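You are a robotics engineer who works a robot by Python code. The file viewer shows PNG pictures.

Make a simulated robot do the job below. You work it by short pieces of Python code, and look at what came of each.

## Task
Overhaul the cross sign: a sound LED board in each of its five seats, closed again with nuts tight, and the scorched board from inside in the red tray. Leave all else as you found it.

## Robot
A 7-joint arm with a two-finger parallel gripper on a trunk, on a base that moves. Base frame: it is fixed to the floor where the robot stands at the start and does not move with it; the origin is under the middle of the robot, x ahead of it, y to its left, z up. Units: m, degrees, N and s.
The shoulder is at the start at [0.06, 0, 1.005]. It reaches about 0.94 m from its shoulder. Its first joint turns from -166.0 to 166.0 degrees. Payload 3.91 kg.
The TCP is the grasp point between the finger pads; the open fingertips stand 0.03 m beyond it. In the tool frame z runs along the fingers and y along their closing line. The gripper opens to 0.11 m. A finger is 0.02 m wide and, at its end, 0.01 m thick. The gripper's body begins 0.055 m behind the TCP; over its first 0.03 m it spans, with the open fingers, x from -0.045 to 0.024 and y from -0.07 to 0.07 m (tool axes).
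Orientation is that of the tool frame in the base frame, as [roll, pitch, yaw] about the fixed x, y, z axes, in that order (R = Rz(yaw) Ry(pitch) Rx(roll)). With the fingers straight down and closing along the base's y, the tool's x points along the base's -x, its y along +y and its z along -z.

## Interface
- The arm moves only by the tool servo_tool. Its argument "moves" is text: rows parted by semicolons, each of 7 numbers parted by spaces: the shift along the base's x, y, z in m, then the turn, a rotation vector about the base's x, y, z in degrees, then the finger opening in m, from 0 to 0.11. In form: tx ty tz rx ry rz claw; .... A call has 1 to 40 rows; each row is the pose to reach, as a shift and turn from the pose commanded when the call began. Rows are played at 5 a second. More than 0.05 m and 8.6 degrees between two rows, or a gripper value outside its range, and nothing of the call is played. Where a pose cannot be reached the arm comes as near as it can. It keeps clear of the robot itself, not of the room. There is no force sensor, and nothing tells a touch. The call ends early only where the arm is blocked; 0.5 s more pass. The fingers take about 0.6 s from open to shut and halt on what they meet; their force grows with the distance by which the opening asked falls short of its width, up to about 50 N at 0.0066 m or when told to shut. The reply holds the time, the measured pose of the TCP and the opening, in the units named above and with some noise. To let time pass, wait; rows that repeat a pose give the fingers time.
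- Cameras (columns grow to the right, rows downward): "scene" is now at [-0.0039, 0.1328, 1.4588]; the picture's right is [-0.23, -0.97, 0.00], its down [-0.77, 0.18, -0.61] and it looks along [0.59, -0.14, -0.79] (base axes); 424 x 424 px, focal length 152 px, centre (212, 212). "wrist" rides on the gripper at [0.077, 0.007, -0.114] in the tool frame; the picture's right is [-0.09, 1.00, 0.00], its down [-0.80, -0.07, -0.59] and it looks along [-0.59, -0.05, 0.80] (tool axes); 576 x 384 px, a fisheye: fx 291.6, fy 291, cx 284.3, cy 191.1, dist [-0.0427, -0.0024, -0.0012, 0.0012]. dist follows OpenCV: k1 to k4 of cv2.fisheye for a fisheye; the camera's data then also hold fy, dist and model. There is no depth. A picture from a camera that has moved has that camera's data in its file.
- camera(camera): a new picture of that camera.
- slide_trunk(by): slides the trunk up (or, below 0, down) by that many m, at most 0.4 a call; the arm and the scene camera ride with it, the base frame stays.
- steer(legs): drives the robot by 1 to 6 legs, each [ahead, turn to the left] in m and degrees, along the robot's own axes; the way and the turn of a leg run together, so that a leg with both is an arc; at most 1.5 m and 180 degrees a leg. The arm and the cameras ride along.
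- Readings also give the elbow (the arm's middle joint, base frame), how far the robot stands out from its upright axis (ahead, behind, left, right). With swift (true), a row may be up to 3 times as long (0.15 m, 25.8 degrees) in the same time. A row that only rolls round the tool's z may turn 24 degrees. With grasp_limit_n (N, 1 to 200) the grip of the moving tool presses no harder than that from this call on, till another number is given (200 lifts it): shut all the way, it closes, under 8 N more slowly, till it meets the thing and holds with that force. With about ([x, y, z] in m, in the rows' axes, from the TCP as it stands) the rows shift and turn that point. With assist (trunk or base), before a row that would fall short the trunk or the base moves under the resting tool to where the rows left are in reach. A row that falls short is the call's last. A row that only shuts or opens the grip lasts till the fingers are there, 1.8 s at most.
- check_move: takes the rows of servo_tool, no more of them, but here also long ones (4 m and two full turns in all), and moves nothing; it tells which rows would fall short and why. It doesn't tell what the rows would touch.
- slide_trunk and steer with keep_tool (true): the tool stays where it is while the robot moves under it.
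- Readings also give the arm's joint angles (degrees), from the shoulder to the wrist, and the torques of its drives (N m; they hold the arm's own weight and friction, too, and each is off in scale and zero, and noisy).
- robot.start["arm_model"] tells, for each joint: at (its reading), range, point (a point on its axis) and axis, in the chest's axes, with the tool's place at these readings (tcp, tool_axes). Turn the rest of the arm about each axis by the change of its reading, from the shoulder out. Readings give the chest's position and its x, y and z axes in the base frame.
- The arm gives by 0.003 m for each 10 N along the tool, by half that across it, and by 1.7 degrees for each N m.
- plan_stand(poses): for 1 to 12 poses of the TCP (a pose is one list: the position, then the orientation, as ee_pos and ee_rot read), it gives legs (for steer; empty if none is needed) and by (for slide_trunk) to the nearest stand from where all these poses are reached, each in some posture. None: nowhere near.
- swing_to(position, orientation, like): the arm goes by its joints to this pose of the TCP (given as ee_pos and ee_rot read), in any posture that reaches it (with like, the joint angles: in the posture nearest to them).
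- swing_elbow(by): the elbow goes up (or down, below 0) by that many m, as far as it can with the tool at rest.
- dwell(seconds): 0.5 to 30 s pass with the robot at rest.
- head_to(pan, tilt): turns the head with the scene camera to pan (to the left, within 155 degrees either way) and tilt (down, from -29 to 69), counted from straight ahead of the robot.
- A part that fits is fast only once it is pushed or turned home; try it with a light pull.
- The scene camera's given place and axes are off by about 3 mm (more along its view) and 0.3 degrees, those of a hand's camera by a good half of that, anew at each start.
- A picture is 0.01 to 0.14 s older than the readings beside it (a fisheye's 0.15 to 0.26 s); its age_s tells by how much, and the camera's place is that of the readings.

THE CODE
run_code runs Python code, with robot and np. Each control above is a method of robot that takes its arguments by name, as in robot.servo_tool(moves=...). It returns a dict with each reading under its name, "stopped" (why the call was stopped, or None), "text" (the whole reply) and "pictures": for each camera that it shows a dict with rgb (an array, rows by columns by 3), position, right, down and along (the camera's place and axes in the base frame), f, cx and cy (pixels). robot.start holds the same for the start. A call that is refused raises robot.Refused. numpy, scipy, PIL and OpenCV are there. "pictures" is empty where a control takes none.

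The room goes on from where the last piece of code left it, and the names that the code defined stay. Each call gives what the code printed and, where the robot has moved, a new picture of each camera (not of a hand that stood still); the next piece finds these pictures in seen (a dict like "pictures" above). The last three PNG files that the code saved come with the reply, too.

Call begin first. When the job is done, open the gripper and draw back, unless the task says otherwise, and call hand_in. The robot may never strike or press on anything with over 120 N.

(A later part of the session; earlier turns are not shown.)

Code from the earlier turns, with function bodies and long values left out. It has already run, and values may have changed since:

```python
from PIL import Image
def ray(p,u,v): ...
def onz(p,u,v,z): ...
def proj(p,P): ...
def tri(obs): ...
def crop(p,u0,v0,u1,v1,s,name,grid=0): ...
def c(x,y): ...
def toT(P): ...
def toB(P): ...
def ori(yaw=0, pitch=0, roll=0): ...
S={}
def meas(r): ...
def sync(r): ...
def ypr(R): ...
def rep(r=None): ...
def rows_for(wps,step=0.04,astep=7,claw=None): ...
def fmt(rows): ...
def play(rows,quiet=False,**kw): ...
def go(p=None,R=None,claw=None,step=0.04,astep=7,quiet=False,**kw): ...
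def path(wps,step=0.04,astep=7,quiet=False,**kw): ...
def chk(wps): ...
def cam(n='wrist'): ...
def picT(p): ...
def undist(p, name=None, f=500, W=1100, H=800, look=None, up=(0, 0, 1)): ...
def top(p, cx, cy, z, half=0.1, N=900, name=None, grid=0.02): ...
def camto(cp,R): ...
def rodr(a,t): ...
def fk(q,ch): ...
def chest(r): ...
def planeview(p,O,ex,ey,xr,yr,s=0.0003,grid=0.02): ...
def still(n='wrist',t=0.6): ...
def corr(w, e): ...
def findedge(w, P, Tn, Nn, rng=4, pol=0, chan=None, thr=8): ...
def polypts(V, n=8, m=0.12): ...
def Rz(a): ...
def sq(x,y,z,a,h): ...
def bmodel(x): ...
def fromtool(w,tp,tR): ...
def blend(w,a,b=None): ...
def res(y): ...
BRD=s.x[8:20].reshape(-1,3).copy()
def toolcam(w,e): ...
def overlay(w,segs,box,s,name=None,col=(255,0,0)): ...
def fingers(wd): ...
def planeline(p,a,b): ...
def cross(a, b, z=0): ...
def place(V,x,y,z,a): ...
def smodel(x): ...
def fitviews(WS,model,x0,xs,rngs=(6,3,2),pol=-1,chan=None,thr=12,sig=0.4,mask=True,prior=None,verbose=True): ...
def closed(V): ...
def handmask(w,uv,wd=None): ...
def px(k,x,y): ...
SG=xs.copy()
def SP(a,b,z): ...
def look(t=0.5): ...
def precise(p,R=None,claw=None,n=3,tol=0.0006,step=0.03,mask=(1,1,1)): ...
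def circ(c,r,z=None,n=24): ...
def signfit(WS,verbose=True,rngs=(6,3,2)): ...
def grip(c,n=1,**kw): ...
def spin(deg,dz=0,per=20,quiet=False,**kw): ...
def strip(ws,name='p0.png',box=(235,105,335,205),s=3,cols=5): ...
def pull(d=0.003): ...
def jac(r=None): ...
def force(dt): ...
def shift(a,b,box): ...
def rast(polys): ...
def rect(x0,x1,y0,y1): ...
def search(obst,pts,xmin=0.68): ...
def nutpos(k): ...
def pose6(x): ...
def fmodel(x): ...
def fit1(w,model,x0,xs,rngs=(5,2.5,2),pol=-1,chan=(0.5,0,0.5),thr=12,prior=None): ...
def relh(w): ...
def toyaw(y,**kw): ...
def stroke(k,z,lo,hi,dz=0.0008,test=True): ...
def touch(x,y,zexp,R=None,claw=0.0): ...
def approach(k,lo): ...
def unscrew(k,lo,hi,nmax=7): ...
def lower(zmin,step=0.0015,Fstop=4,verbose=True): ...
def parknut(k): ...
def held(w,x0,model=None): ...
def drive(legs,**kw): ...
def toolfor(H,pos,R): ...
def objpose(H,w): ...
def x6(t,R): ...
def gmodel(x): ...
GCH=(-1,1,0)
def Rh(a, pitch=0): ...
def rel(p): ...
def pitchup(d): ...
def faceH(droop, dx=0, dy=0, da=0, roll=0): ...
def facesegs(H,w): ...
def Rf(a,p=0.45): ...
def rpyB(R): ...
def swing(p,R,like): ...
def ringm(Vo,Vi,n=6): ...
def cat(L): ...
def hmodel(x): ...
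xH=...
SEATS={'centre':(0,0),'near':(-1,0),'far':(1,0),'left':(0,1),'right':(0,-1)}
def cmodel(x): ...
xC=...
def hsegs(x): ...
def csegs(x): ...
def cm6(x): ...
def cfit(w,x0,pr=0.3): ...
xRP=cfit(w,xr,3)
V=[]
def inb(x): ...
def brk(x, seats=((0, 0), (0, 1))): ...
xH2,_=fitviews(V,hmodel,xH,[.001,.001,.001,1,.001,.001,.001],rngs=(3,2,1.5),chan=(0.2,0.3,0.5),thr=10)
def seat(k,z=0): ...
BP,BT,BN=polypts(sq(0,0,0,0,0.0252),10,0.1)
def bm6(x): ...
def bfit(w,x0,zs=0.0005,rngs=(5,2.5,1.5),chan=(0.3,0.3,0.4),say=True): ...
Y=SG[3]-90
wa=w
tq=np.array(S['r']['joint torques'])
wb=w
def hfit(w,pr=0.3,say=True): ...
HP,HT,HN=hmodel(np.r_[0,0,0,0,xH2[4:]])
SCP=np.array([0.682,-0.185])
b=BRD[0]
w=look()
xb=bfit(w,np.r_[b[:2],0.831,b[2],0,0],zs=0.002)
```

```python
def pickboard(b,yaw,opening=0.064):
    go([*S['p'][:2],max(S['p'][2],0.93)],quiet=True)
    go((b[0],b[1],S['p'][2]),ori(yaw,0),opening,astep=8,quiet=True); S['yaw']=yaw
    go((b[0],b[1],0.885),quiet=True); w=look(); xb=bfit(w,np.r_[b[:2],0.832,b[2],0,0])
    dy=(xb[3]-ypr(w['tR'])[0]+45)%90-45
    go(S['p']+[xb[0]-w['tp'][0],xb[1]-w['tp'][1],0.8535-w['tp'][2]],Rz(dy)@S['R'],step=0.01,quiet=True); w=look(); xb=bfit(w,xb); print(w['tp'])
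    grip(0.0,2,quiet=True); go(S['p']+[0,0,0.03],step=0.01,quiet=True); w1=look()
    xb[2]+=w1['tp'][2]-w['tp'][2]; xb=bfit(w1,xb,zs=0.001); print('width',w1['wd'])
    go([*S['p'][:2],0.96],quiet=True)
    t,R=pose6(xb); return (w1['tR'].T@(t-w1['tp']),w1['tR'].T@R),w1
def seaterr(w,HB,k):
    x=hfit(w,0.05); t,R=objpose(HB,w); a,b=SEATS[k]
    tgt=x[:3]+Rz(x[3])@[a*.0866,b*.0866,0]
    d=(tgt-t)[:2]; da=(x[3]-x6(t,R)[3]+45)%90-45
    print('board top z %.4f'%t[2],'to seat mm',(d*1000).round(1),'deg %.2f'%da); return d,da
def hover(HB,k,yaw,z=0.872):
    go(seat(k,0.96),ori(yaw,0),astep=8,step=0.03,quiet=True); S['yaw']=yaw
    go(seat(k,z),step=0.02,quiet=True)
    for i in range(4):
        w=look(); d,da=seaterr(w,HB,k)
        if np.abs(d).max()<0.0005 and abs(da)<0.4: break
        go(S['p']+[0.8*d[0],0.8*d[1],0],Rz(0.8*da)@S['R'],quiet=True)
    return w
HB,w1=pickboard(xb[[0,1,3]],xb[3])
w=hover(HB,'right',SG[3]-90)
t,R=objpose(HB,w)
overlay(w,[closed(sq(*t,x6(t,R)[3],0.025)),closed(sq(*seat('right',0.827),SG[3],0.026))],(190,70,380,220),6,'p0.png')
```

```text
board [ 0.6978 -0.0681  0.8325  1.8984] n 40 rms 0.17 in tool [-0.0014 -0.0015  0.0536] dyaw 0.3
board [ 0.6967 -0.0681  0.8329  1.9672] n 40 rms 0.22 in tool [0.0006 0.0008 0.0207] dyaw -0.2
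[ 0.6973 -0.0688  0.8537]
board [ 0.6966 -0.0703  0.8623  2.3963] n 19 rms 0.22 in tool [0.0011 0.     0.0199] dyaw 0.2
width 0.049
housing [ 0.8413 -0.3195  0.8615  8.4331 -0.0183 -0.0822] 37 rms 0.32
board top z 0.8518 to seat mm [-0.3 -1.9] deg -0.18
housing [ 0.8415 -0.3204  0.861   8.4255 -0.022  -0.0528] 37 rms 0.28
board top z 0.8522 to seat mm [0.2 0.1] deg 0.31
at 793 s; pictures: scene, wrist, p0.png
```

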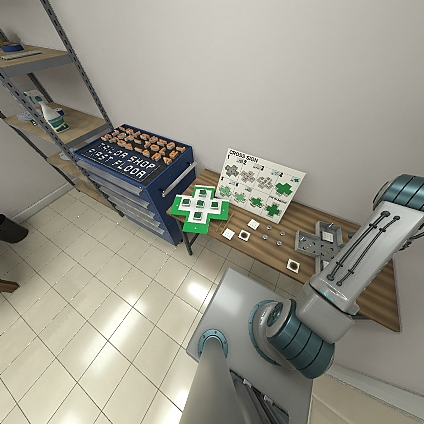

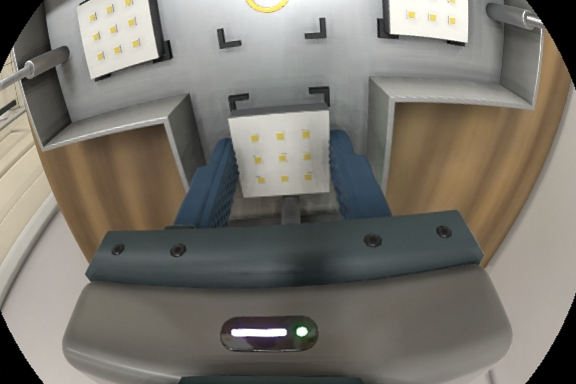

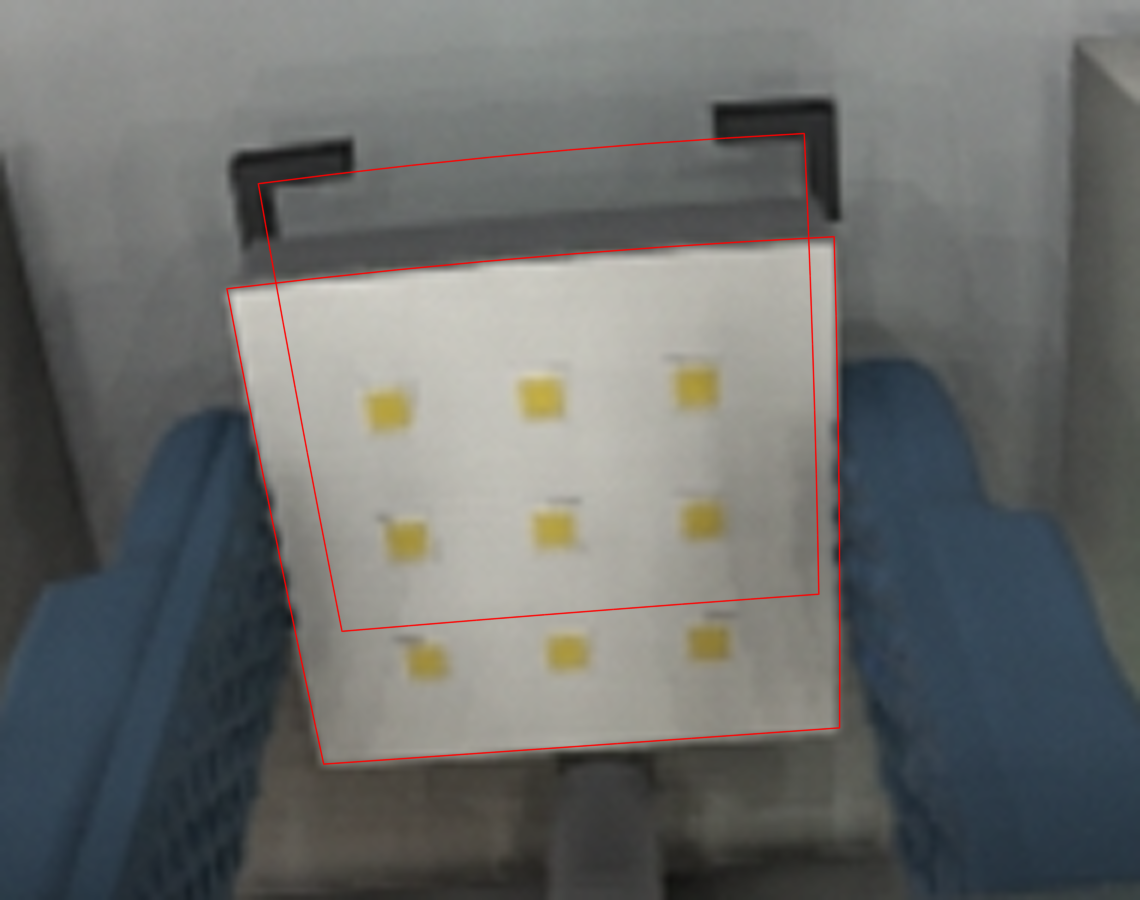

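```python
wseat_ref=wb
go(S['p']-[0,0,0.007],step=0.003,quiet=True); w0=look(); seaterr(w0,HB,'right')
w=lower(0.852,0.0015,4); seaterr(w,HB,'right'); print(w['tp'])
strip([wseat_ref,w0,w],box=(215,85,345,205),s=4.5,cols=3)
```

```text
housing [ 0.8421 -0.3202  0.8607  8.4345 -0.0284 -0.024 ] 33 rms 0.31
board top z 0.8449 to seat mm [0.  0.2] deg 0.30
[(0.8635, 0.8632, 0.3), (0.862, 0.8624, 0.4), (0.8605, 0.8615, -1.3), (0.859, 0.8612, -2.0), (0.8575, 0.8576, -1.2), (0.856, 0.8582, -3.7), (0.8545, 0.8582, -6.9)]
housing [ 0.8413 -0.3203  0.8619  8.4636 -0.0185 -0.0722] 33 rms 0.35
board top z 0.8382 to seat mm [-0.1 -0.9] deg 0.13
[ 0.8543 -0.4061  0.8582]
at 802 s; pictures: scene, wrist, p0.png
```

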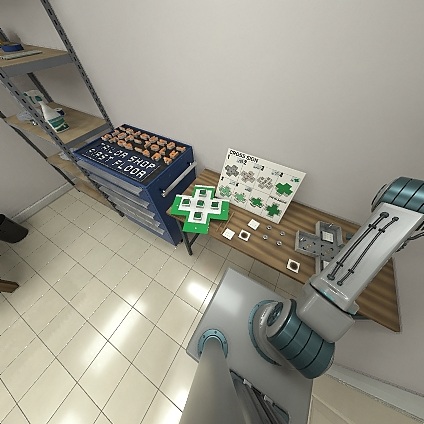

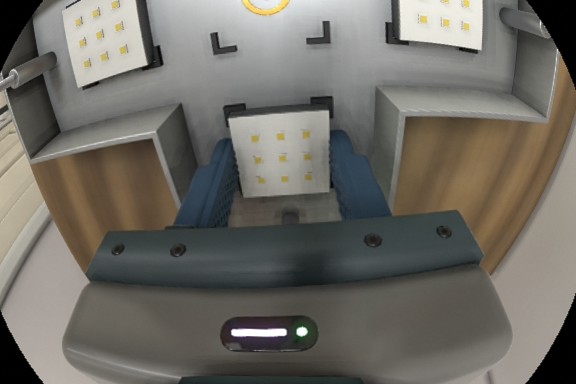

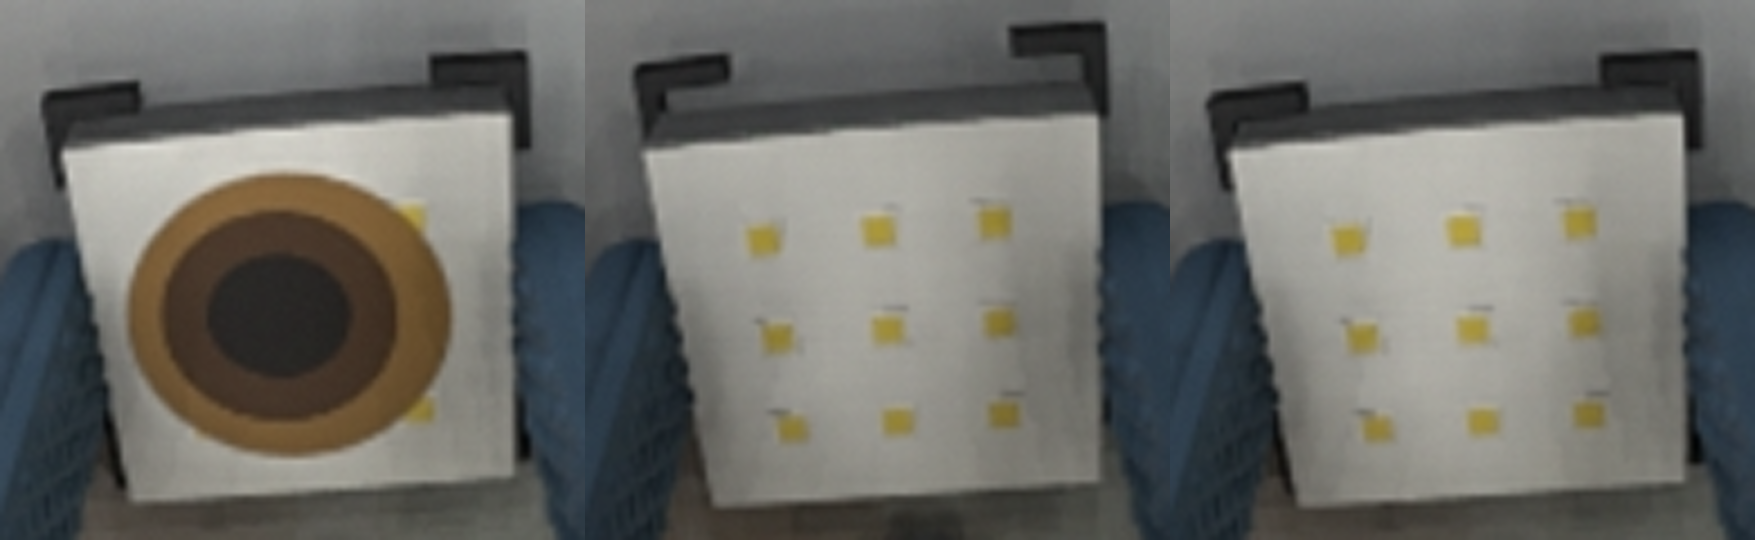

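```python
def home(zc,press=0.005):
    p=S['p'].copy()
    go([p[0],p[1],zc-press],step=0.0015,quiet=True); w=look(); tp=np.array(S['r']['joint torques']); z1=w['tp'][2]
    out=[]
    for dz in(-0.001,0.0003,0.0012):
        go([p[0],p[1],zc+dz],step=0.002,quiet=True); w2=look(); F=force(np.array(S['r']['joint torques'])-tp)
        out.append(w2); print('cmd %+.1f z %+.1f dF %.1f'%(dz*1000,(w2['tp'][2]-z1)*1000,F[2]),'image shift',shift(w,w2,(200,15,340,70)))
    go([p[0],p[1],zc-0.002],quiet=True)
    return w2
w=home(0.8578)
```

```text
cmd -1.0 z -0.0 dF 10.2 image shift [ 0.1057 -0.0324]
cmd +0.3 z -0.0 dF 10.0 image shift [ 0.0055 -0.029 ]
cmd +1.2 z -0.0 dF 13.4 image shift [0.0223 0.0019]
at 807 s; pictures: scene, wrist
```

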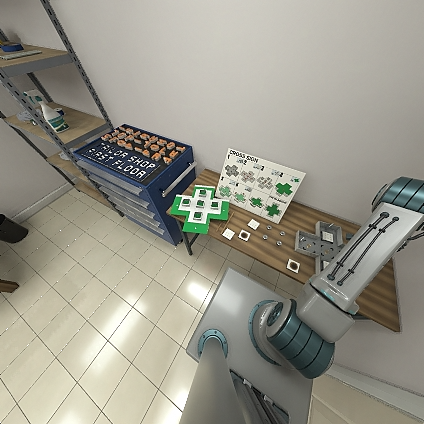

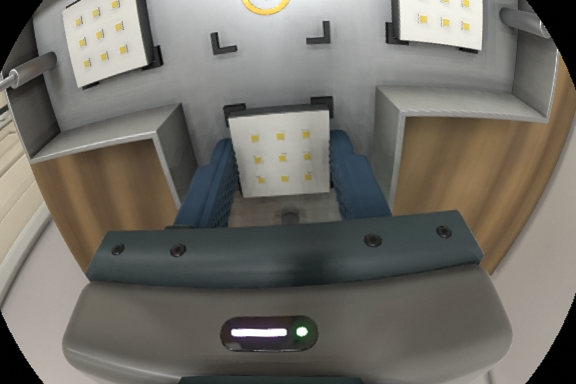

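```python
p=S['p'].copy(); w0=look(); L=[]
for z in np.arange(0.8585,0.8645,0.0007):
    go([p[0],p[1],z],quiet=True); w2=look(); L.append((z,w2['tp'][2],np.array(S['r']['joint torques'])))
    if w2['tp'][2]>0.8612: break
for z,zt,t in L: print('%.4f %.4f F %.1f'%(z,zt,force(t-L[-1][2])[2]))
tfree=L[-1][2]
go([p[0],p[1],0.853],step=0.001,quiet=True); w=look(); print(w['tp'],force(np.array(S['r']['joint torques'])-tfree).round(1))
go([p[0],p[1],0.8601],step=0.002,quiet=True); w2=look(); print(w2['tp'],force(np.array(S['r']['joint torques'])-tfree).round(1),shift(w,w2,(200,15,340,70)))
```

```text
0.8585 0.8581 F 3.4
0.8592 0.8581 F 4.1
0.8599 0.8582 F 5.0
0.8606 0.8582 F 5.6
0.8613 0.8611 F 0.3
0.8620 0.8626 F 0.0
[ 0.8534 -0.4065  0.8572] [  2.2  -3.4 -10.8]
[ 0.8534 -0.4065  0.8572] [-2.6 -0.7  5.7] [0.0131 0.0038]
at 818 s; pictures: scene, wrist
```

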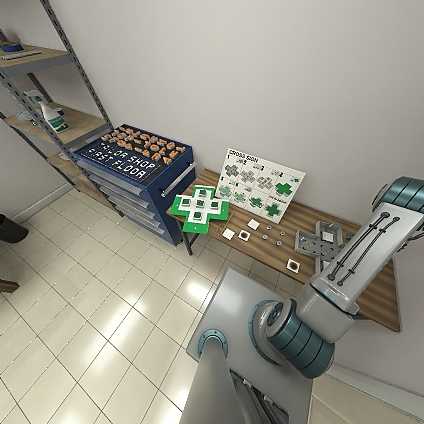

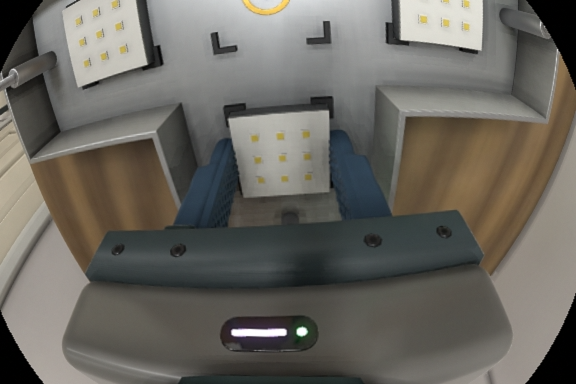

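```python
def leave():
    grip(0.062,2,quiet=True); w=look(); go(S['p']+[0,0,0.05],step=0.012,quiet=True); go([*S['p'][:2],0.96],quiet=True); return w
go([p[0],p[1],0.856],quiet=True); wl=leave()
def pickboard(b,yaw,opening=0.064):
    go([*S['p'][:2],max(S['p'][2],0.95)],quiet=True)
    go((b[0],b[1],S['p'][2]),ori(yaw,0),opening,astep=8,quiet=True); S['yaw']=yaw
    go((b[0],b[1],0.885),quiet=True); w=look(); xb=bfit(w,np.r_[b[:2],0.832,b[2],0,0])
    dy=(xb[3]-ypr(w['tR'])[0]+45)%90-45
    go(S['p']+[xb[0]-w['tp'][0],xb[1]-w['tp'][1],0.8535-w['tp'][2]],Rz(dy)@S['R'],step=0.01,quiet=True); w=look(); xb=bfit(w,xb); print(w['tp'])
    t0=w['tR'].T@(xb[:3]-w['tp'])
    grip(0.0,2,quiet=True); go(S['p']+[0,0,0.03],step=0.01,quiet=True); w1=look()
    x0=np.r_[w1['tp']+w1['tR']@[t0[0],0,t0[2]],xb[3:]]; xb=bfit(w1,x0,zs=0.00005); print('width',w1['wd'])
    go([*S['p'][:2],0.96],quiet=True)
    t,R=pose6(xb); return (w1['tR'].T@(t-w1['tp']),w1['tR'].T@R),w1
HB,w1=pickboard(BRD[1],BRD[1][2])
w=hover(HB,'centre',SG[3],0.867)
strip([wl,w1,w],box=(200,70,360,215),s=3.5,cols=3)
```

```text
board [  0.8058   0.0631   0.8323 -10.3944] n 40 rms 0.15 in tool [0.002  0.0004 0.0512] dyaw 0.5
board [  0.8061   0.0623   0.8319 -10.5943] n 40 rms 0.21 in tool [-0.0012 -0.0001  0.0231] dyaw -0.1
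[0.805  0.0626 0.855 ]
board [  0.8053   0.0632   0.8633 -10.313 ] n 20 rms 0.39 in tool [-0.0008 -0.      0.0231] dyaw -0.3
width 0.0492
housing [ 0.8408 -0.3209  0.8619  8.3875  0.0135  0.0054] 45 rms 0.44
board top z 0.8447 to seat mm [-0.8 -0.5] deg 0.61
housing [ 0.8412 -0.3206  0.8617  8.4336 -0.009  -0.013 ] 46 rms 0.46
board top z 0.8444 to seat mm [-1.  -0.4] deg 0.09
housing [ 0.8422 -0.3205  0.8611  8.3739  0.0149  0.0062] 44 rms 0.42
board top z 0.8434 to seat mm [0.3 0.3] deg 0.10
at 838 s; pictures: scene, wrist, p0.png
```

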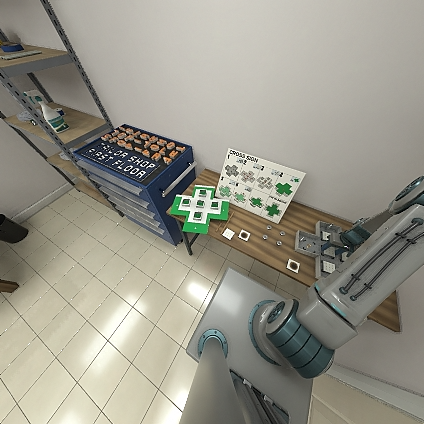

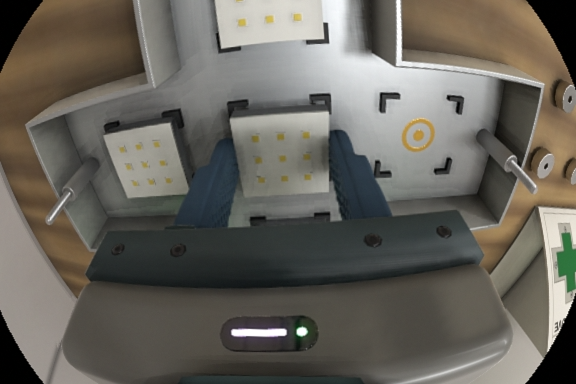

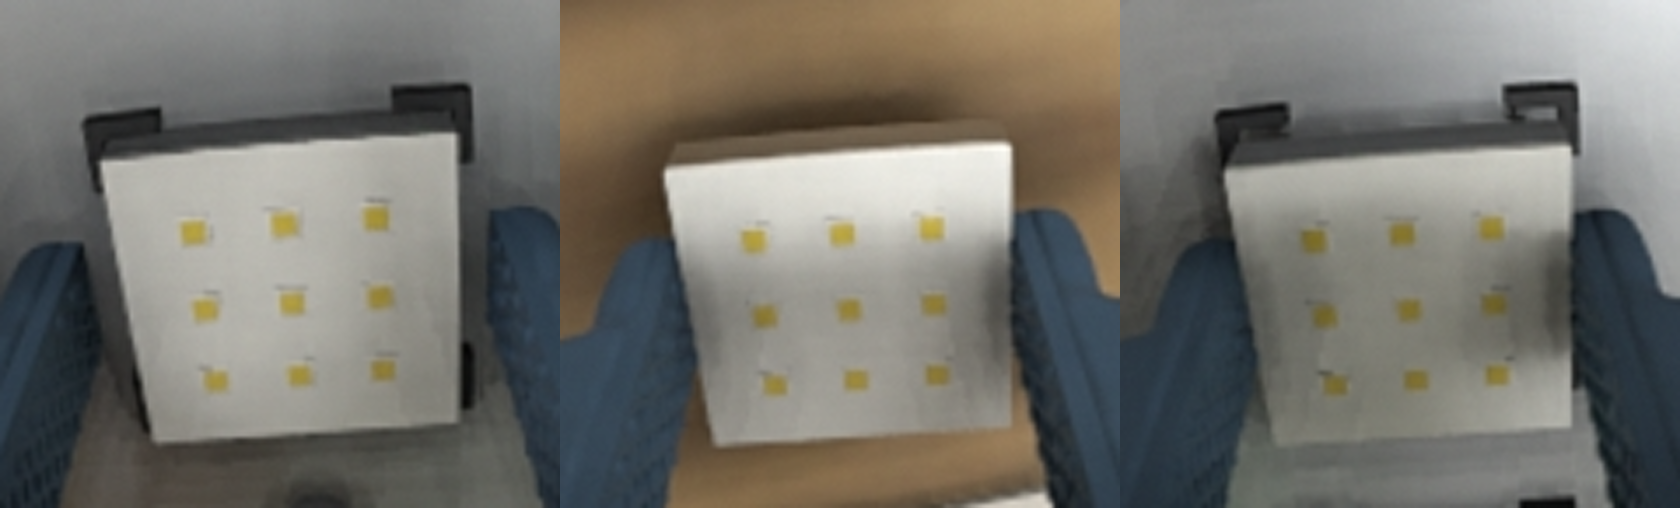

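```python
def seatit(k):
    w0=look(); tfree=np.array(S['r']['joint torques'])
    w=lower(0.850,0.0015,6); seaterr(w,HB,k); zc=w['tp'][2]
    go(S['p']-[0,0,0.002],quiet=True); w1=look(); F1=force(np.array(S['r']['joint torques'])-tfree); print('pressed',w1['tp'],F1.round(1))
    return tfree,[w0,w,w1]
tfree,ws=seatit('centre')
strip([wseat_ref]+ws,box=(215,85,345,205),s=3.5,cols=4)
```

```text
[(0.8655, 0.8666, 0.0), (0.864, 0.8645, 0.0), (0.8625, 0.8632, 0.1), (0.861, 0.8621, 0.4), (0.8595, 0.8598, 0.0), (0.858, 0.8599, -3.0), (0.8565, 0.8599, -8.0)]
housing [ 0.8406 -0.3209  0.8616  8.4315 -0.0009  0.0009] 46 rms 0.48
board top z 0.8368 to seat mm [0.7 0.4] deg 0.09
pressed [ 0.8391 -0.3214  0.8599] [  2.   -0.8 -12.1]
at 846 s; pictures: scene, wrist, p0.png
```

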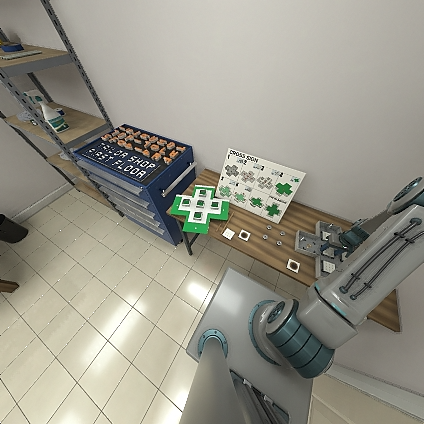

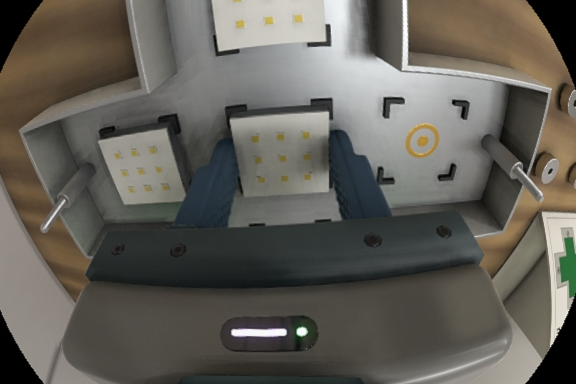

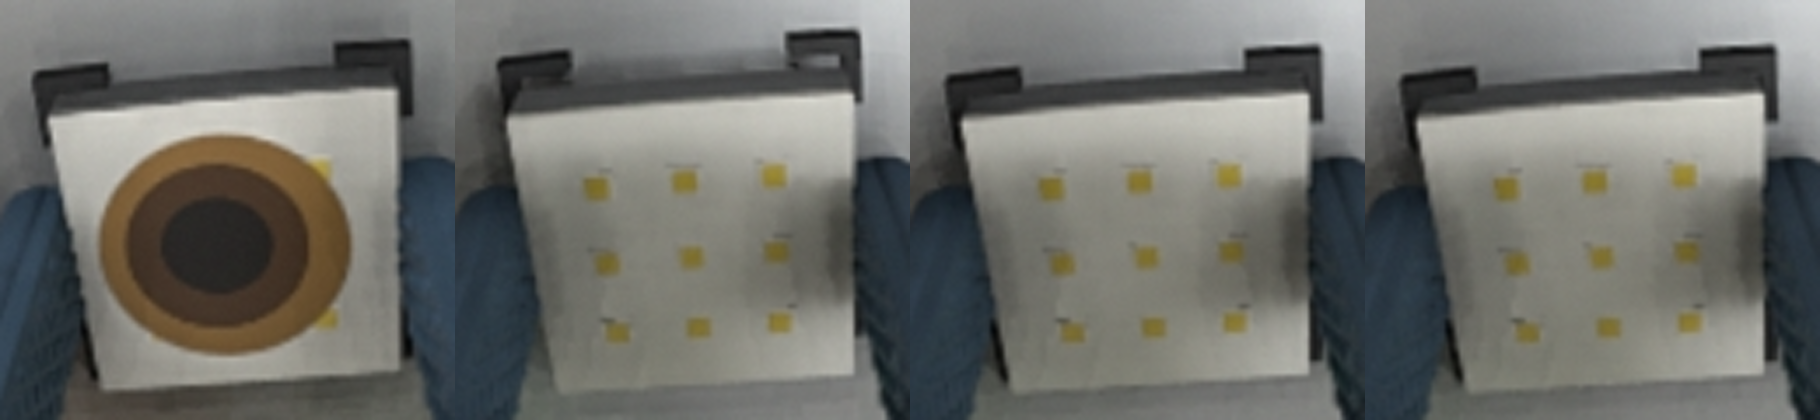

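```python
def pulltest(tfree):
    p=S['p'].copy(); w0=look(); z0=w0['tp'][2]; ok=False
    for z in np.arange(z0-0.0008,z0+0.004,0.0008):
        go([p[0],p[1],z],quiet=True); w2=look(); F=force(np.array(S['r']['joint torques'])-tfree)[2]
        sh=shift(w0,w2,(200,15,340,70)); print('cmd %+.1f z %+.1f F %.1f'%((z-z0)*1000,(w2['tp'][2]-z0)*1000,F),sh)
        if sh is None or abs(sh[1])>0.5: break
        if F>3.3: ok=True; break
    go([p[0],p[1],z0-0.003],step=0.0015,quiet=True); print('holds' if ok else 'LOOSE'); return ok
ok=pulltest(tfree)
```

```text
cmd -0.8 z -0.0 F -2.0 [ 0.0322 -0.0364]
cmd +0.0 z -0.0 F -0.7 [ 0.0344 -0.0452]
cmd +0.8 z -0.0 F 2.4 [ 0.0383 -0.0395]
cmd +1.6 z -0.0 F 4.8 [ 0.0102 -0.027 ]
holds
at 851 s; pictures: scene, wrist
```

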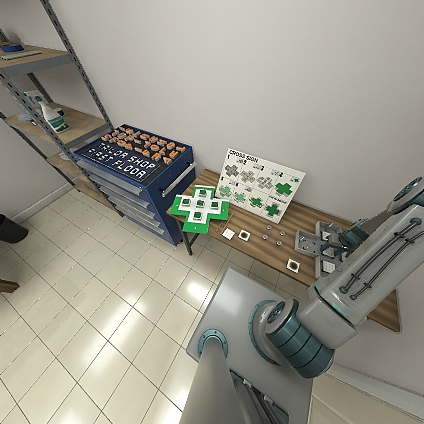

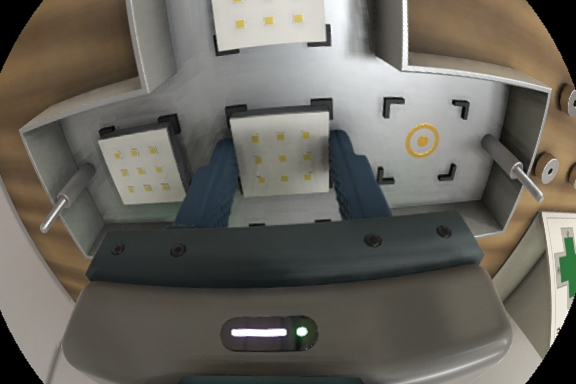

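```python
wl=leave()
HB,w1=pickboard(BRD[2+1],BRD[3][2]+90)
w=hover(HB,'left',SG[3]+90,0.867)
strip([wl,w1,w],box=(200,70,360,215),s=3.5,cols=3)
```

```text
board [ 0.6804  0.1593  0.8324 -5.3174] n 40 rms 0.24 in tool [ 0.0032 -0.0017  0.0533] dyaw 0.3
board [ 0.6818  0.1589  0.8324 -5.3101] n 40 rms 0.28 in tool [-0.0001  0.0014  0.0216] dyaw -0.2
[0.6832 0.1586 0.854 ]
board [ 0.682   0.1577  0.8623 -5.0934] n 22 rms 0.31 in tool [ 0.     -0.      0.0216] dyaw -0.0
width 0.0488
housing [ 0.841  -0.3217  0.8609  8.3165  0.0179  0.0646] 38 rms 0.48
board top z 0.8460 to seat mm [-0.6 -3.2] deg 0.11
housing [ 0.8407 -0.3217  0.8612  8.3594  0.0111  0.0501] 39 rms 0.47
board top z 0.8462 to seat mm [0.1 0.3] deg 0.12
at 870 s; pictures: scene, wrist, p0.png
```

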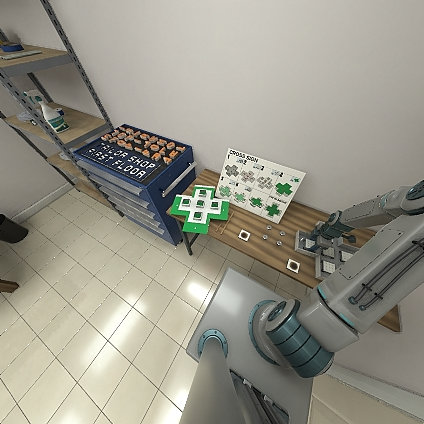

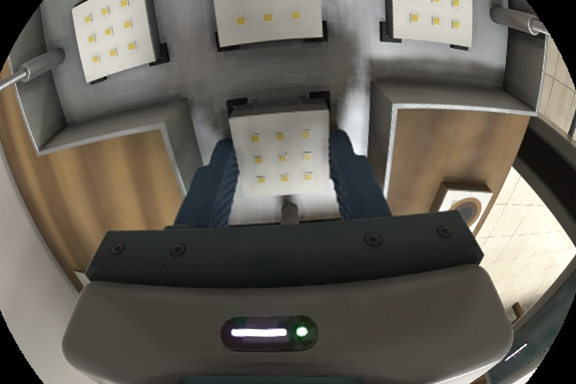

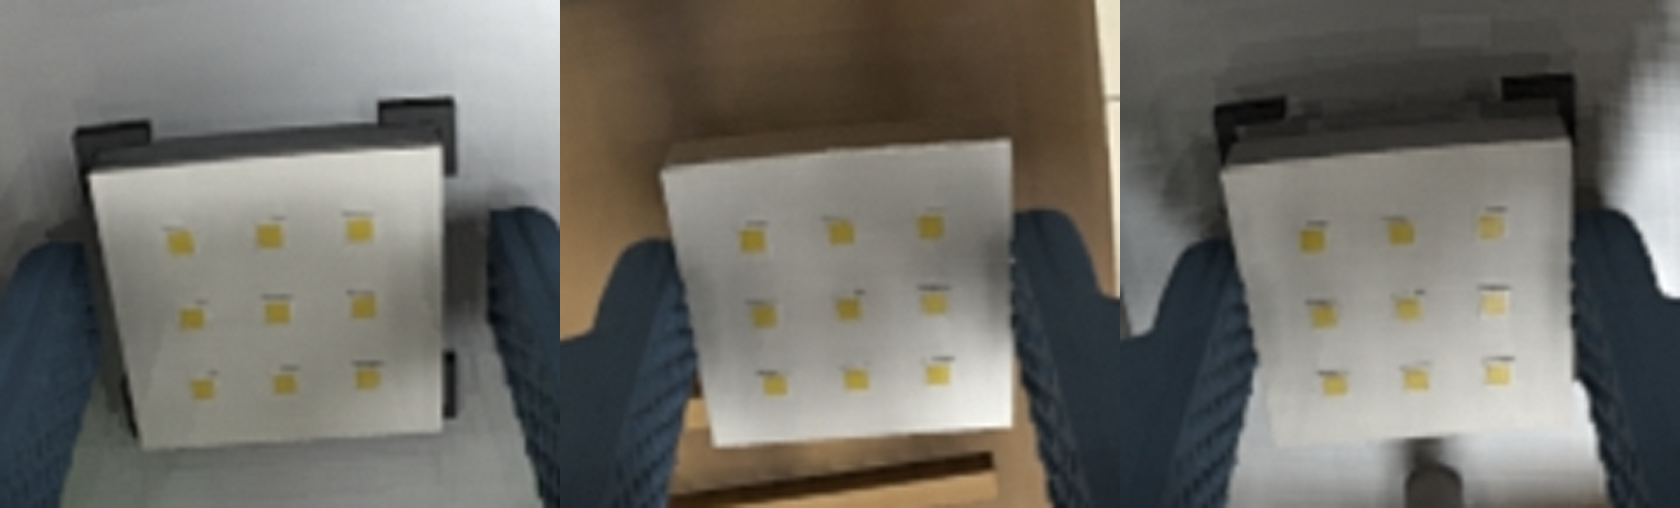

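```python
tfree,ws=seatit('left')
if ws[-1]['tp'][2]-0.0216<0.8385: ok=pulltest(tfree)
strip([wseat_ref]+ws,box=(215,85,345,205),s=3.5,cols=4)
```

```text
[(0.8655, 0.8668, 0.4), (0.864, 0.8651, 0.2), (0.8625, 0.8647, 0.4), (0.861, 0.8615, 0.4), (0.8595, 0.8593, 0.2), (0.858, 0.859, -0.3), (0.8565, 0.8591, -6.1)]
housing [ 0.841  -0.3217  0.8613  8.3732  0.0147  0.0879] 39 rms 0.49
board top z 0.8374 to seat mm [-0.1  1. ] deg 0.05
pressed [ 0.8285 -0.2371  0.8591] [-1.7  0.6 -8.6]
cmd -0.8 z +0.0 F -1.7 [-0.0093 -0.0113]
cmd +0.0 z +0.0 F 1.8 [-0.0283  0.0101]
cmd +0.8 z +0.0 F 1.8 [-0.0173  0.0077]
cmd +1.6 z +0.0 F 4.2 [-0.0103  0.0033]
holds
at 884 s; pictures: scene, wrist, p0.png
```

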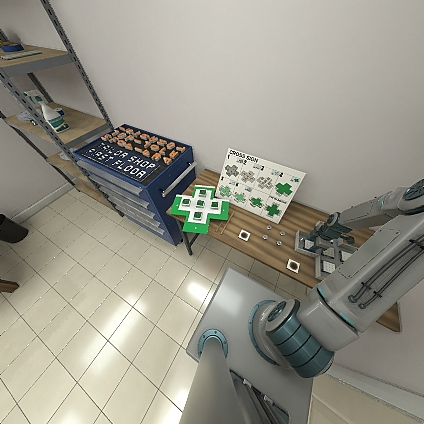

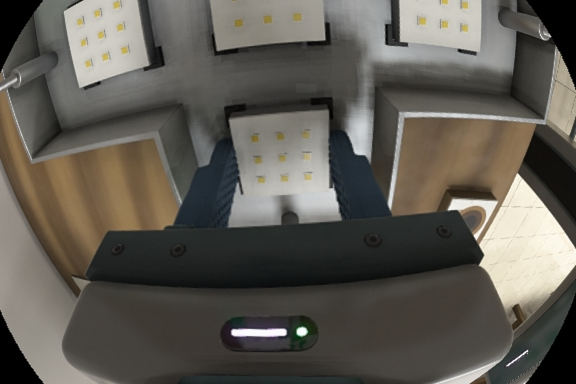

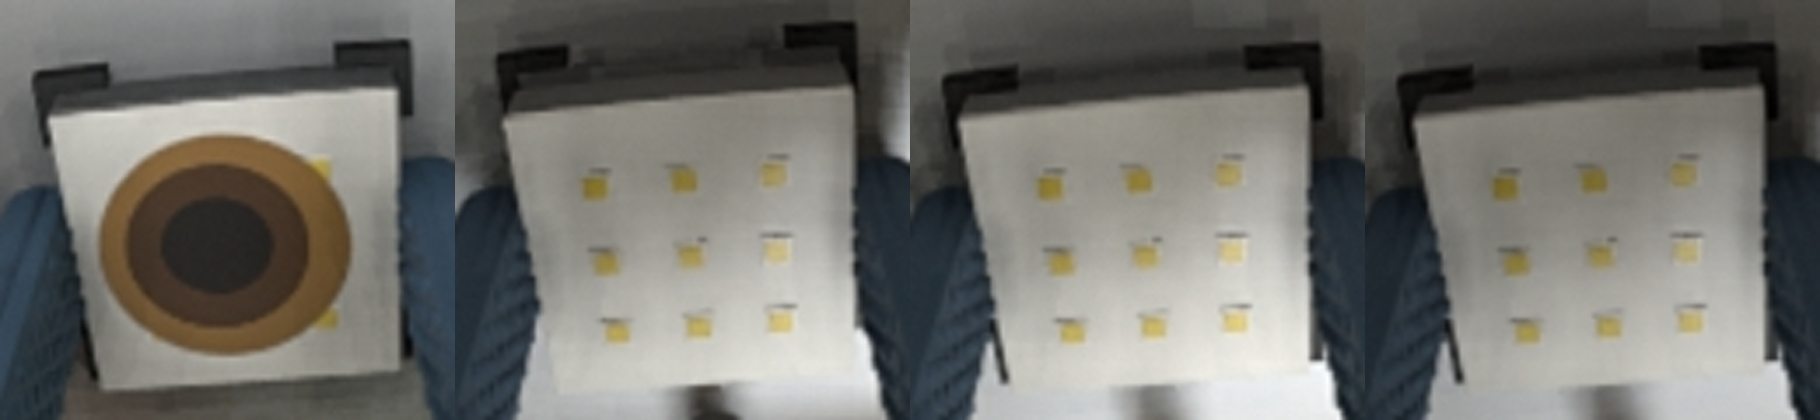

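```python
wl=leave()
V=[]
for pos,R in [((0.84,-0.32,1.0),ori(60,-5)),((0.80,-0.33,0.96),ori(8.4,-5)),((0.90,-0.31,0.96),ori(8.4,-3)),((0.84,-0.32,1.04),ori(8.4,-5)),((0.84,-0.32,1.0),ori(-81,-5))]:
    go(pos,R,0.11,astep=8,quiet=True); V.append(look())
xH2,VH=fitviews(V,hmodel,xH2,[.001,.001,.001,1,.001,.001,.001],rngs=(3,2,1.5),chan=(0.2,0.3,0.5),thr=10)
for k in SEATS:
    x,_=fitviews(VH,bm6,np.r_[seat(k,0.837),SG[3],0,0],[.001,.001,.001,1,1,1],rngs=(2.5,1.5),chan=(0.4,0.4,0.2),verbose=False)
    print(k,'offset mm',((x[:2]-seat(k)[:2])*1000).round(1),'z %.4f'%x[2],'yaw %.1f tilt'%x[3],x[4:].round(1))
top(V[3],0.84,-0.32,0.837,0.17,1000,'p0.png',0)
Image.fromarray(np.hstack([top(V[1],*seat('near')[:2],0.837,0.04,500,None,0),top(V[2],*seat('far')[:2],0.837,0.04,500,None,0)])).save('p1.png')
```

```text
n [67, 57, 72, 85, 75] rms 0.79 x [ 0.8411 -0.3214  0.861   8.3436  0.1557  0.0554  0.003 ]
centre offset mm [ 0.3 -1.1] z 0.8352 yaw 8.3 tilt [-0.3 -0.2]
near offset mm [ 0. -1.] z 0.8346 yaw 8.3 tilt [-0.7  0.4]
far offset mm [-0.1 -1.3] z 0.8361 yaw 8.3 tilt [-0.1 -0.8]
left offset mm [ 0.4 -0.9] z 0.8348 yaw 8.4 tilt [0.4 0.9]
right offset mm [ 0.  -0.9] z 0.8359 yaw 8.0 tilt [-0.6 -0. ]
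at 898 s; pictures: scene, wrist, p0.png, p1.png
```

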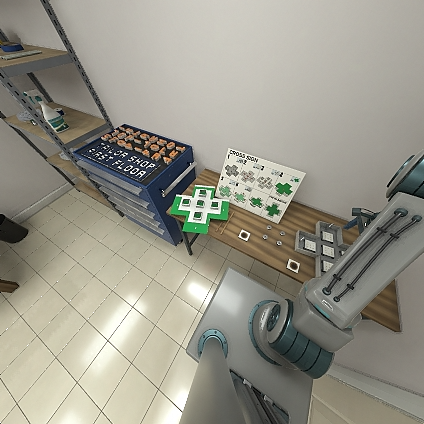

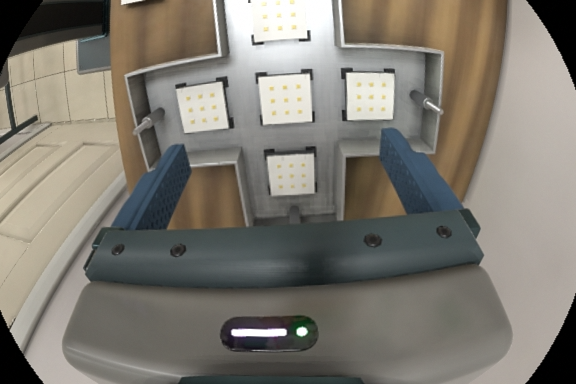

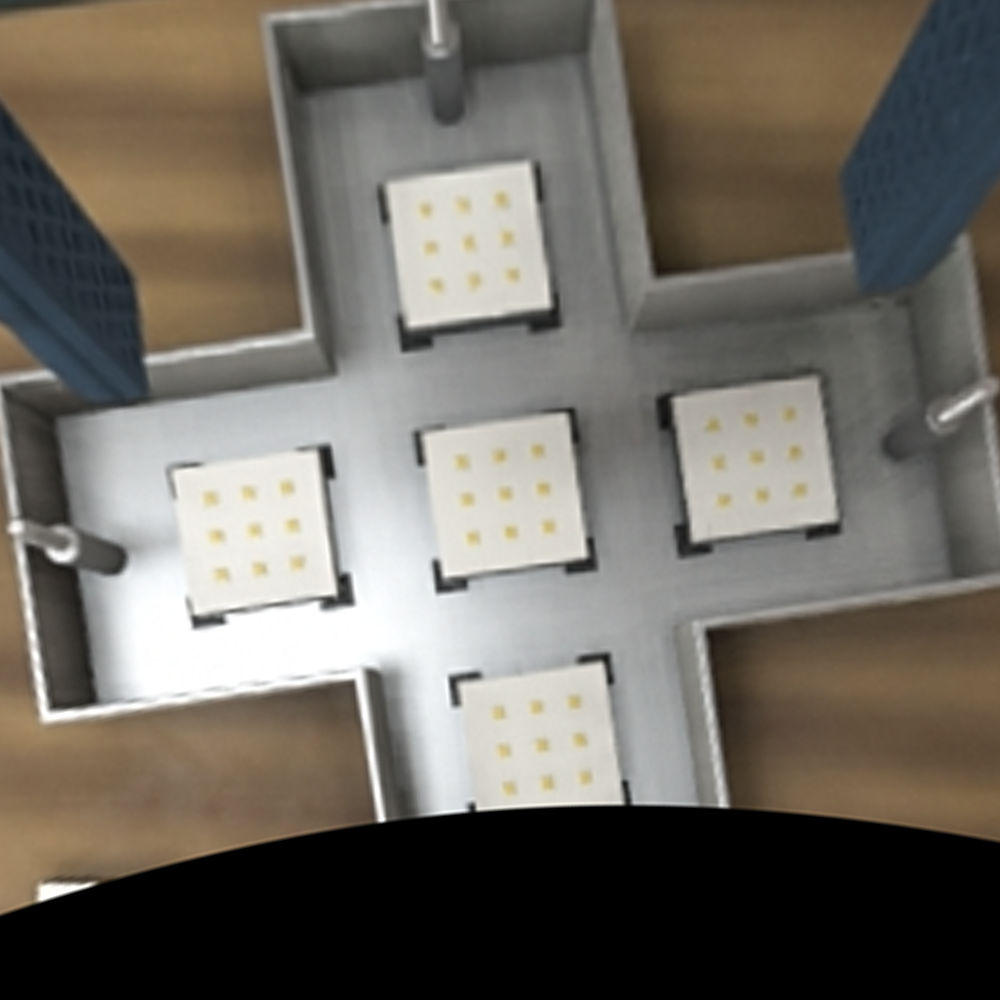

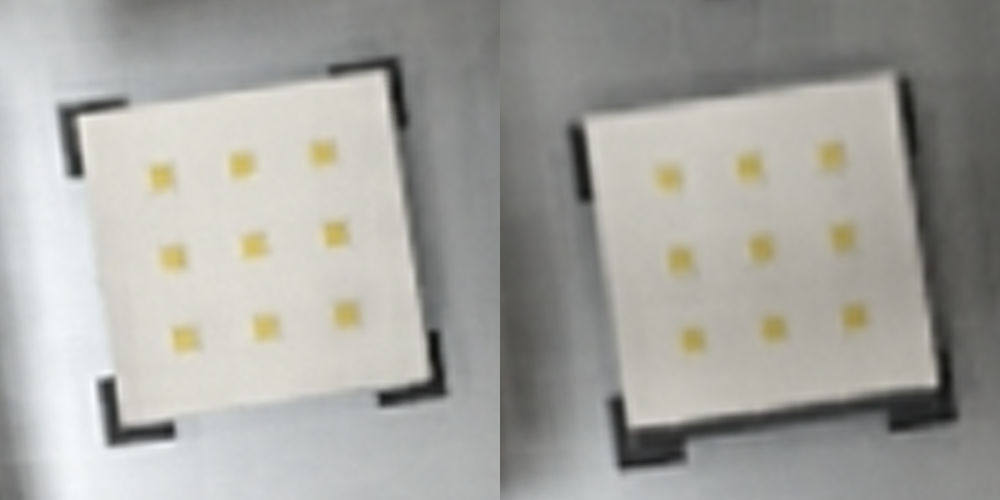

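```python
SG[0],SG[1],SG[3]=0.8412,-0.3215,8.33
path([((0.77,-0.1,1.02),ori(0,0),0.062),((0.757,0.386,1.0),ori(22,0))],astep=8,quiet=True)
go((xRP[0],xRP[1],0.92),step=0.02,quiet=True); w=look(); xr=cfit(w,xRP)
go(S['p']+[xr[0]-w['tp'][0],xr[1]-w['tp'][1],0.8945-w['tp'][2]],Rz(xr[3]-ypr(w['tR'])[0])@S['R'],step=0.006,quiet=True); w=look(); xr=cfit(w,xr)
grip(0.0,2,quiet=True); go(S['p']+[0,0,0.02],step=0.005,quiet=True); w=look(); xr[2]+=0.02; xr=cfit(w,xr,3); print(w['wd'])
t,R=pose6(xr); HR=(w['tR'].T@(t-w['tp']),w['tR'].T@R)
path([([*S['p'][:2],0.98],),((0.765,0.1,0.98),ori(15,0)),((0.77,-0.2,0.98),ori(10,0)),toolfor(HR,SP(0,0,0.96),Rz(SG[3]))],step=0.02,quiet=True)
go(*toolfor(HR,SP(0,0,0.893),Rz(SG[3])),step=0.01,quiet=True)
w=look(); xr=cfit(w,x6(*objpose(HR,w)),3); xh=hfit(w,0.05)
overlay(w,hsegs(np.r_[xh[:4],xH2[4:]])+csegs(np.r_[xr[:4],xC[4:]]),(10,0,570,240),3,'p0.png')
```

```text
refl [ 0.7568  0.3866  0.8778 21.9572  0.0503  0.1175] n 91 rms 0.23 in tool [ 0.0004 -0.0015  0.0414]
refl [ 0.7575  0.3876  0.8784 22.0318  0.0627 -0.0559] n 91 rms 0.28 in tool [-0.0005  0.0008  0.0168]
refl [ 0.7575  0.3864  0.8986 21.9471  0.0375  0.0388] n 84 rms 0.29 in tool [-0.0003 -0.0001  0.0168]
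0.0451
refl [ 0.8402 -0.3217  0.8939  8.2856 -0.1331 -0.1805] n 88 rms 0.28 in tool [-0.0003 -0.      0.0167]
housing [ 0.8405 -0.3215  0.8616  8.4331  0.0614  0.0114] 45 rms 0.43
at 922 s; pictures: scene, wrist, p0.png
```

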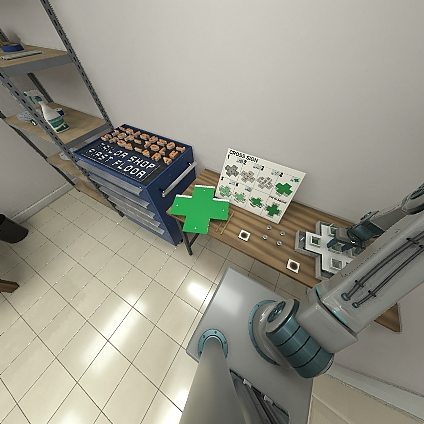

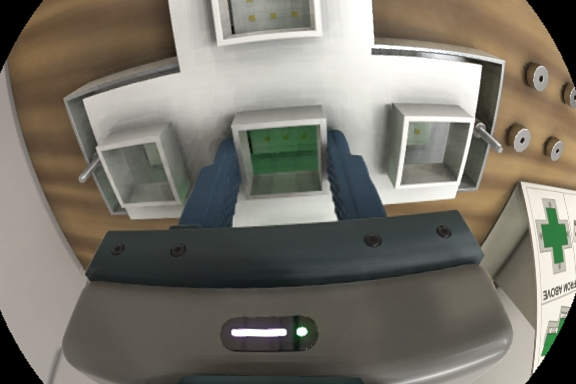

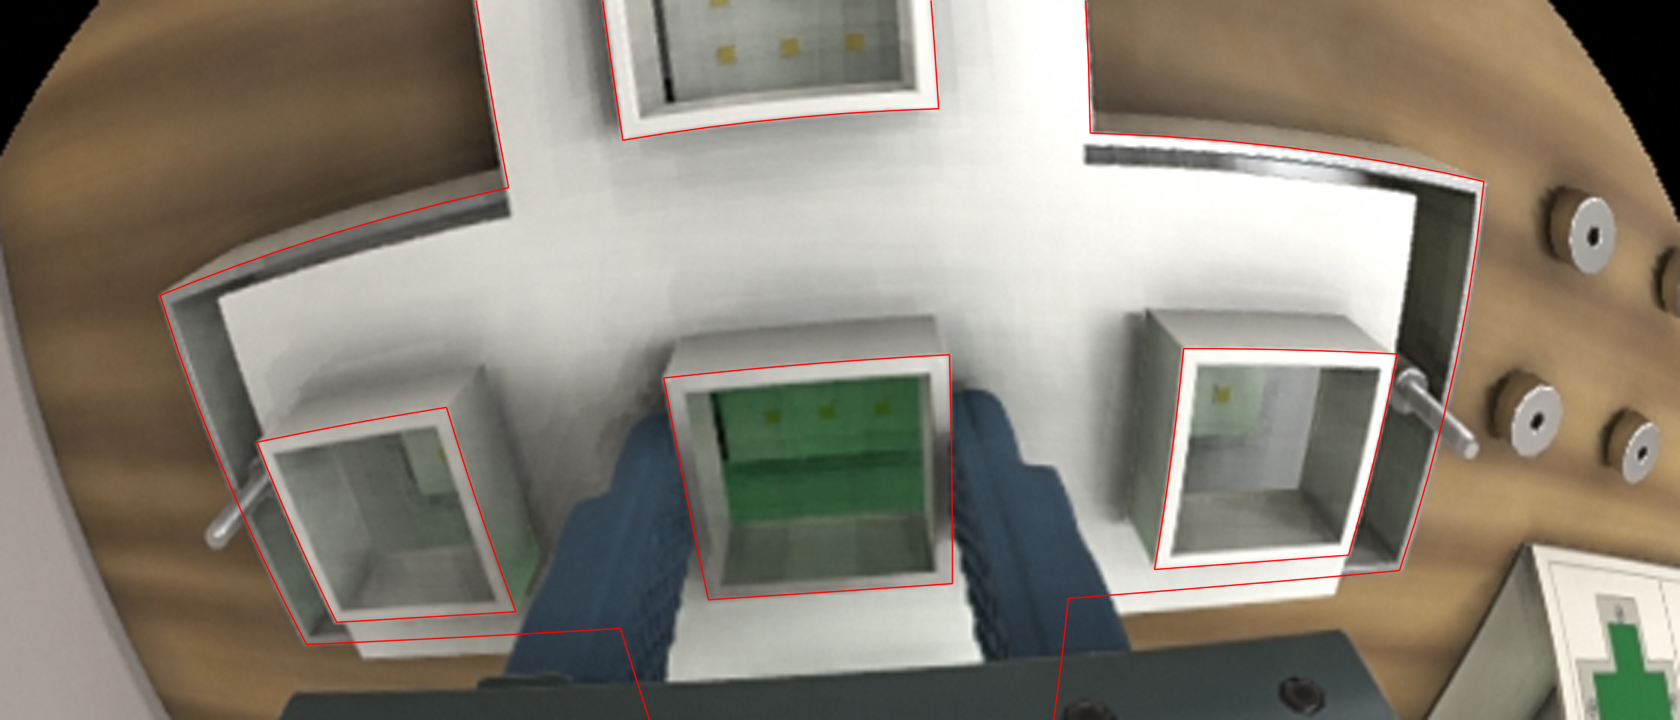

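```python
go(S['p']+[0.0005,0,-0.006],step=0.003,quiet=True)
w=lower(0.894,0.0025,3); xr=cfit(w,x6(*objpose(HR,w)),3); xh=hfit(w,0.05)
if w['tp'][2]<0.899:
    go([*S['p'][:2],0.881],step=0.003,quiet=True); w=lower(0.869,0.002,4); xr=cfit(w,x6(*objpose(HR,w)),3); xh=hfit(w,0.05)
```

```text
[(0.9013, 0.9007, 0.0), (0.8988, 0.8992, -0.0), (0.8963, 0.896, -0.2)]
refl [ 0.8413 -0.3212  0.8793  8.2933 -0.1772 -0.0759] n 90 rms 0.29 in tool [-0.0003 -0.      0.0167]
housing [ 0.841  -0.3208  0.8609  8.4498 -0.0613  0.009 ] 50 rms 0.35
[(0.879, 0.8798, -0.2), (0.877, 0.8782, -0.1), (0.875, 0.8754, -0.2), (0.873, 0.8751, -4.6)]
refl [ 0.8411 -0.3214  0.8585  8.0978  0.0015  0.1034] n 91 rms 0.23 in tool [-0.0004 -0.      0.0167]
housing [ 0.8413 -0.3208  0.8615  8.2603 -0.023   0.0237] 45 rms 0.43
at 932 s; pictures: scene, wrist
```

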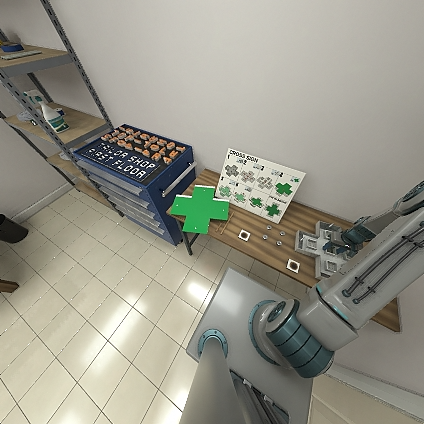

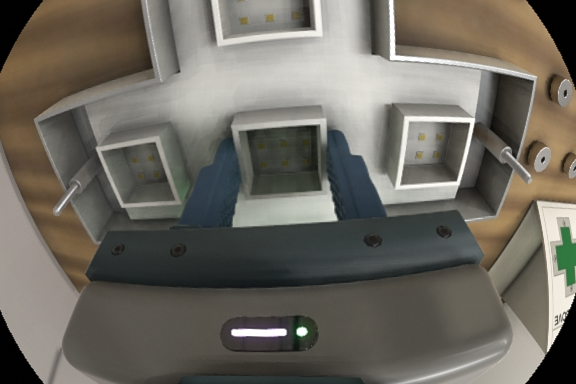

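```python
go(S['p']-[0,0,0.0015],quiet=True); go(S['p']+[0,0,0.0025],quiet=True)
wl=leave()
V=[]
for pos,R in [((0.84,-0.32,1.0),ori(60,-5)),((0.84,-0.32,1.04),ori(8.4,-5)),((0.80,-0.32,0.99),ori(8.4,0)),((0.84,-0.32,1.0),ori(-81,-5))]:
    go(pos,R,0.11,astep=8,quiet=True); V.append(look())
xH3,VH=fitviews(V,hmodel,xH2,[.001,.001,.001,1,.001,.001,.001],rngs=(3,2,1.5),chan=(0.2,0.3,0.5),thr=10)
xC3,_=fitviews(V,cmodel,np.r_[SG[:2],0.858,SG[3],xC[4:]],[.001,.001,.001,1,.001,.001,.001],rngs=(3,2,1.5),chan=(0.2,0.3,0.5),thr=10)
VF=[]
go((0.76,0.0,1.05),ori(0,0),astep=8,quiet=True)
for pos,R in [((0.70,0.36,1.05),ori(22,0)),((0.73,0.38,1.05),ori(80,0)),((0.74,0.38,1.05),ori(-40,0))]:
    go(pos,R,0.11,astep=8,quiet=True); VF.append(look())
xGP,V2=fitviews(VF,gmodel,np.r_[0.742,0.380,0.8555,22.1,0,0],[.001,.001,.001,1,1,1],rngs=(5,3,2),chan=GCH,prior=lambda x:np.r_[x[4:]/0.05])
def holes(x,r=0.004,dz=0): return [circ(place(np.array([[a*.1405,b*.1405,dz]]),*x[:4])[0],r) for a,b in list(SEATS.values())[1:]]
overlay(V2[0],[closed(place(cross(SG[4],SG[5]),*xGP[:4]))]+holes(xGP,0.006),(100,0,480,230),4,'p0.png')
overlay(VH[2],holes(np.r_[xH3[:2],0.890,xH3[3]],0.0025),(100,0,480,230),4,'p1.png')
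```

```text
n [68, 86, 71, 78] rms 0.75 x [ 0.841  -0.3212  0.8605  8.3379  0.1558  0.0554  0.0031]
n [156, 148, 128, 146] rms 0.47 x [ 0.8407 -0.3215  0.8582  8.1847  0.0864  0.0231  0.0031]
n [68, 72, 76] rms 0.45 x [ 0.7413  0.3801  0.8554 21.9637  0.0222 -0.0077]
at 958 s; pictures: scene, wrist, p0.png, p1.png
```

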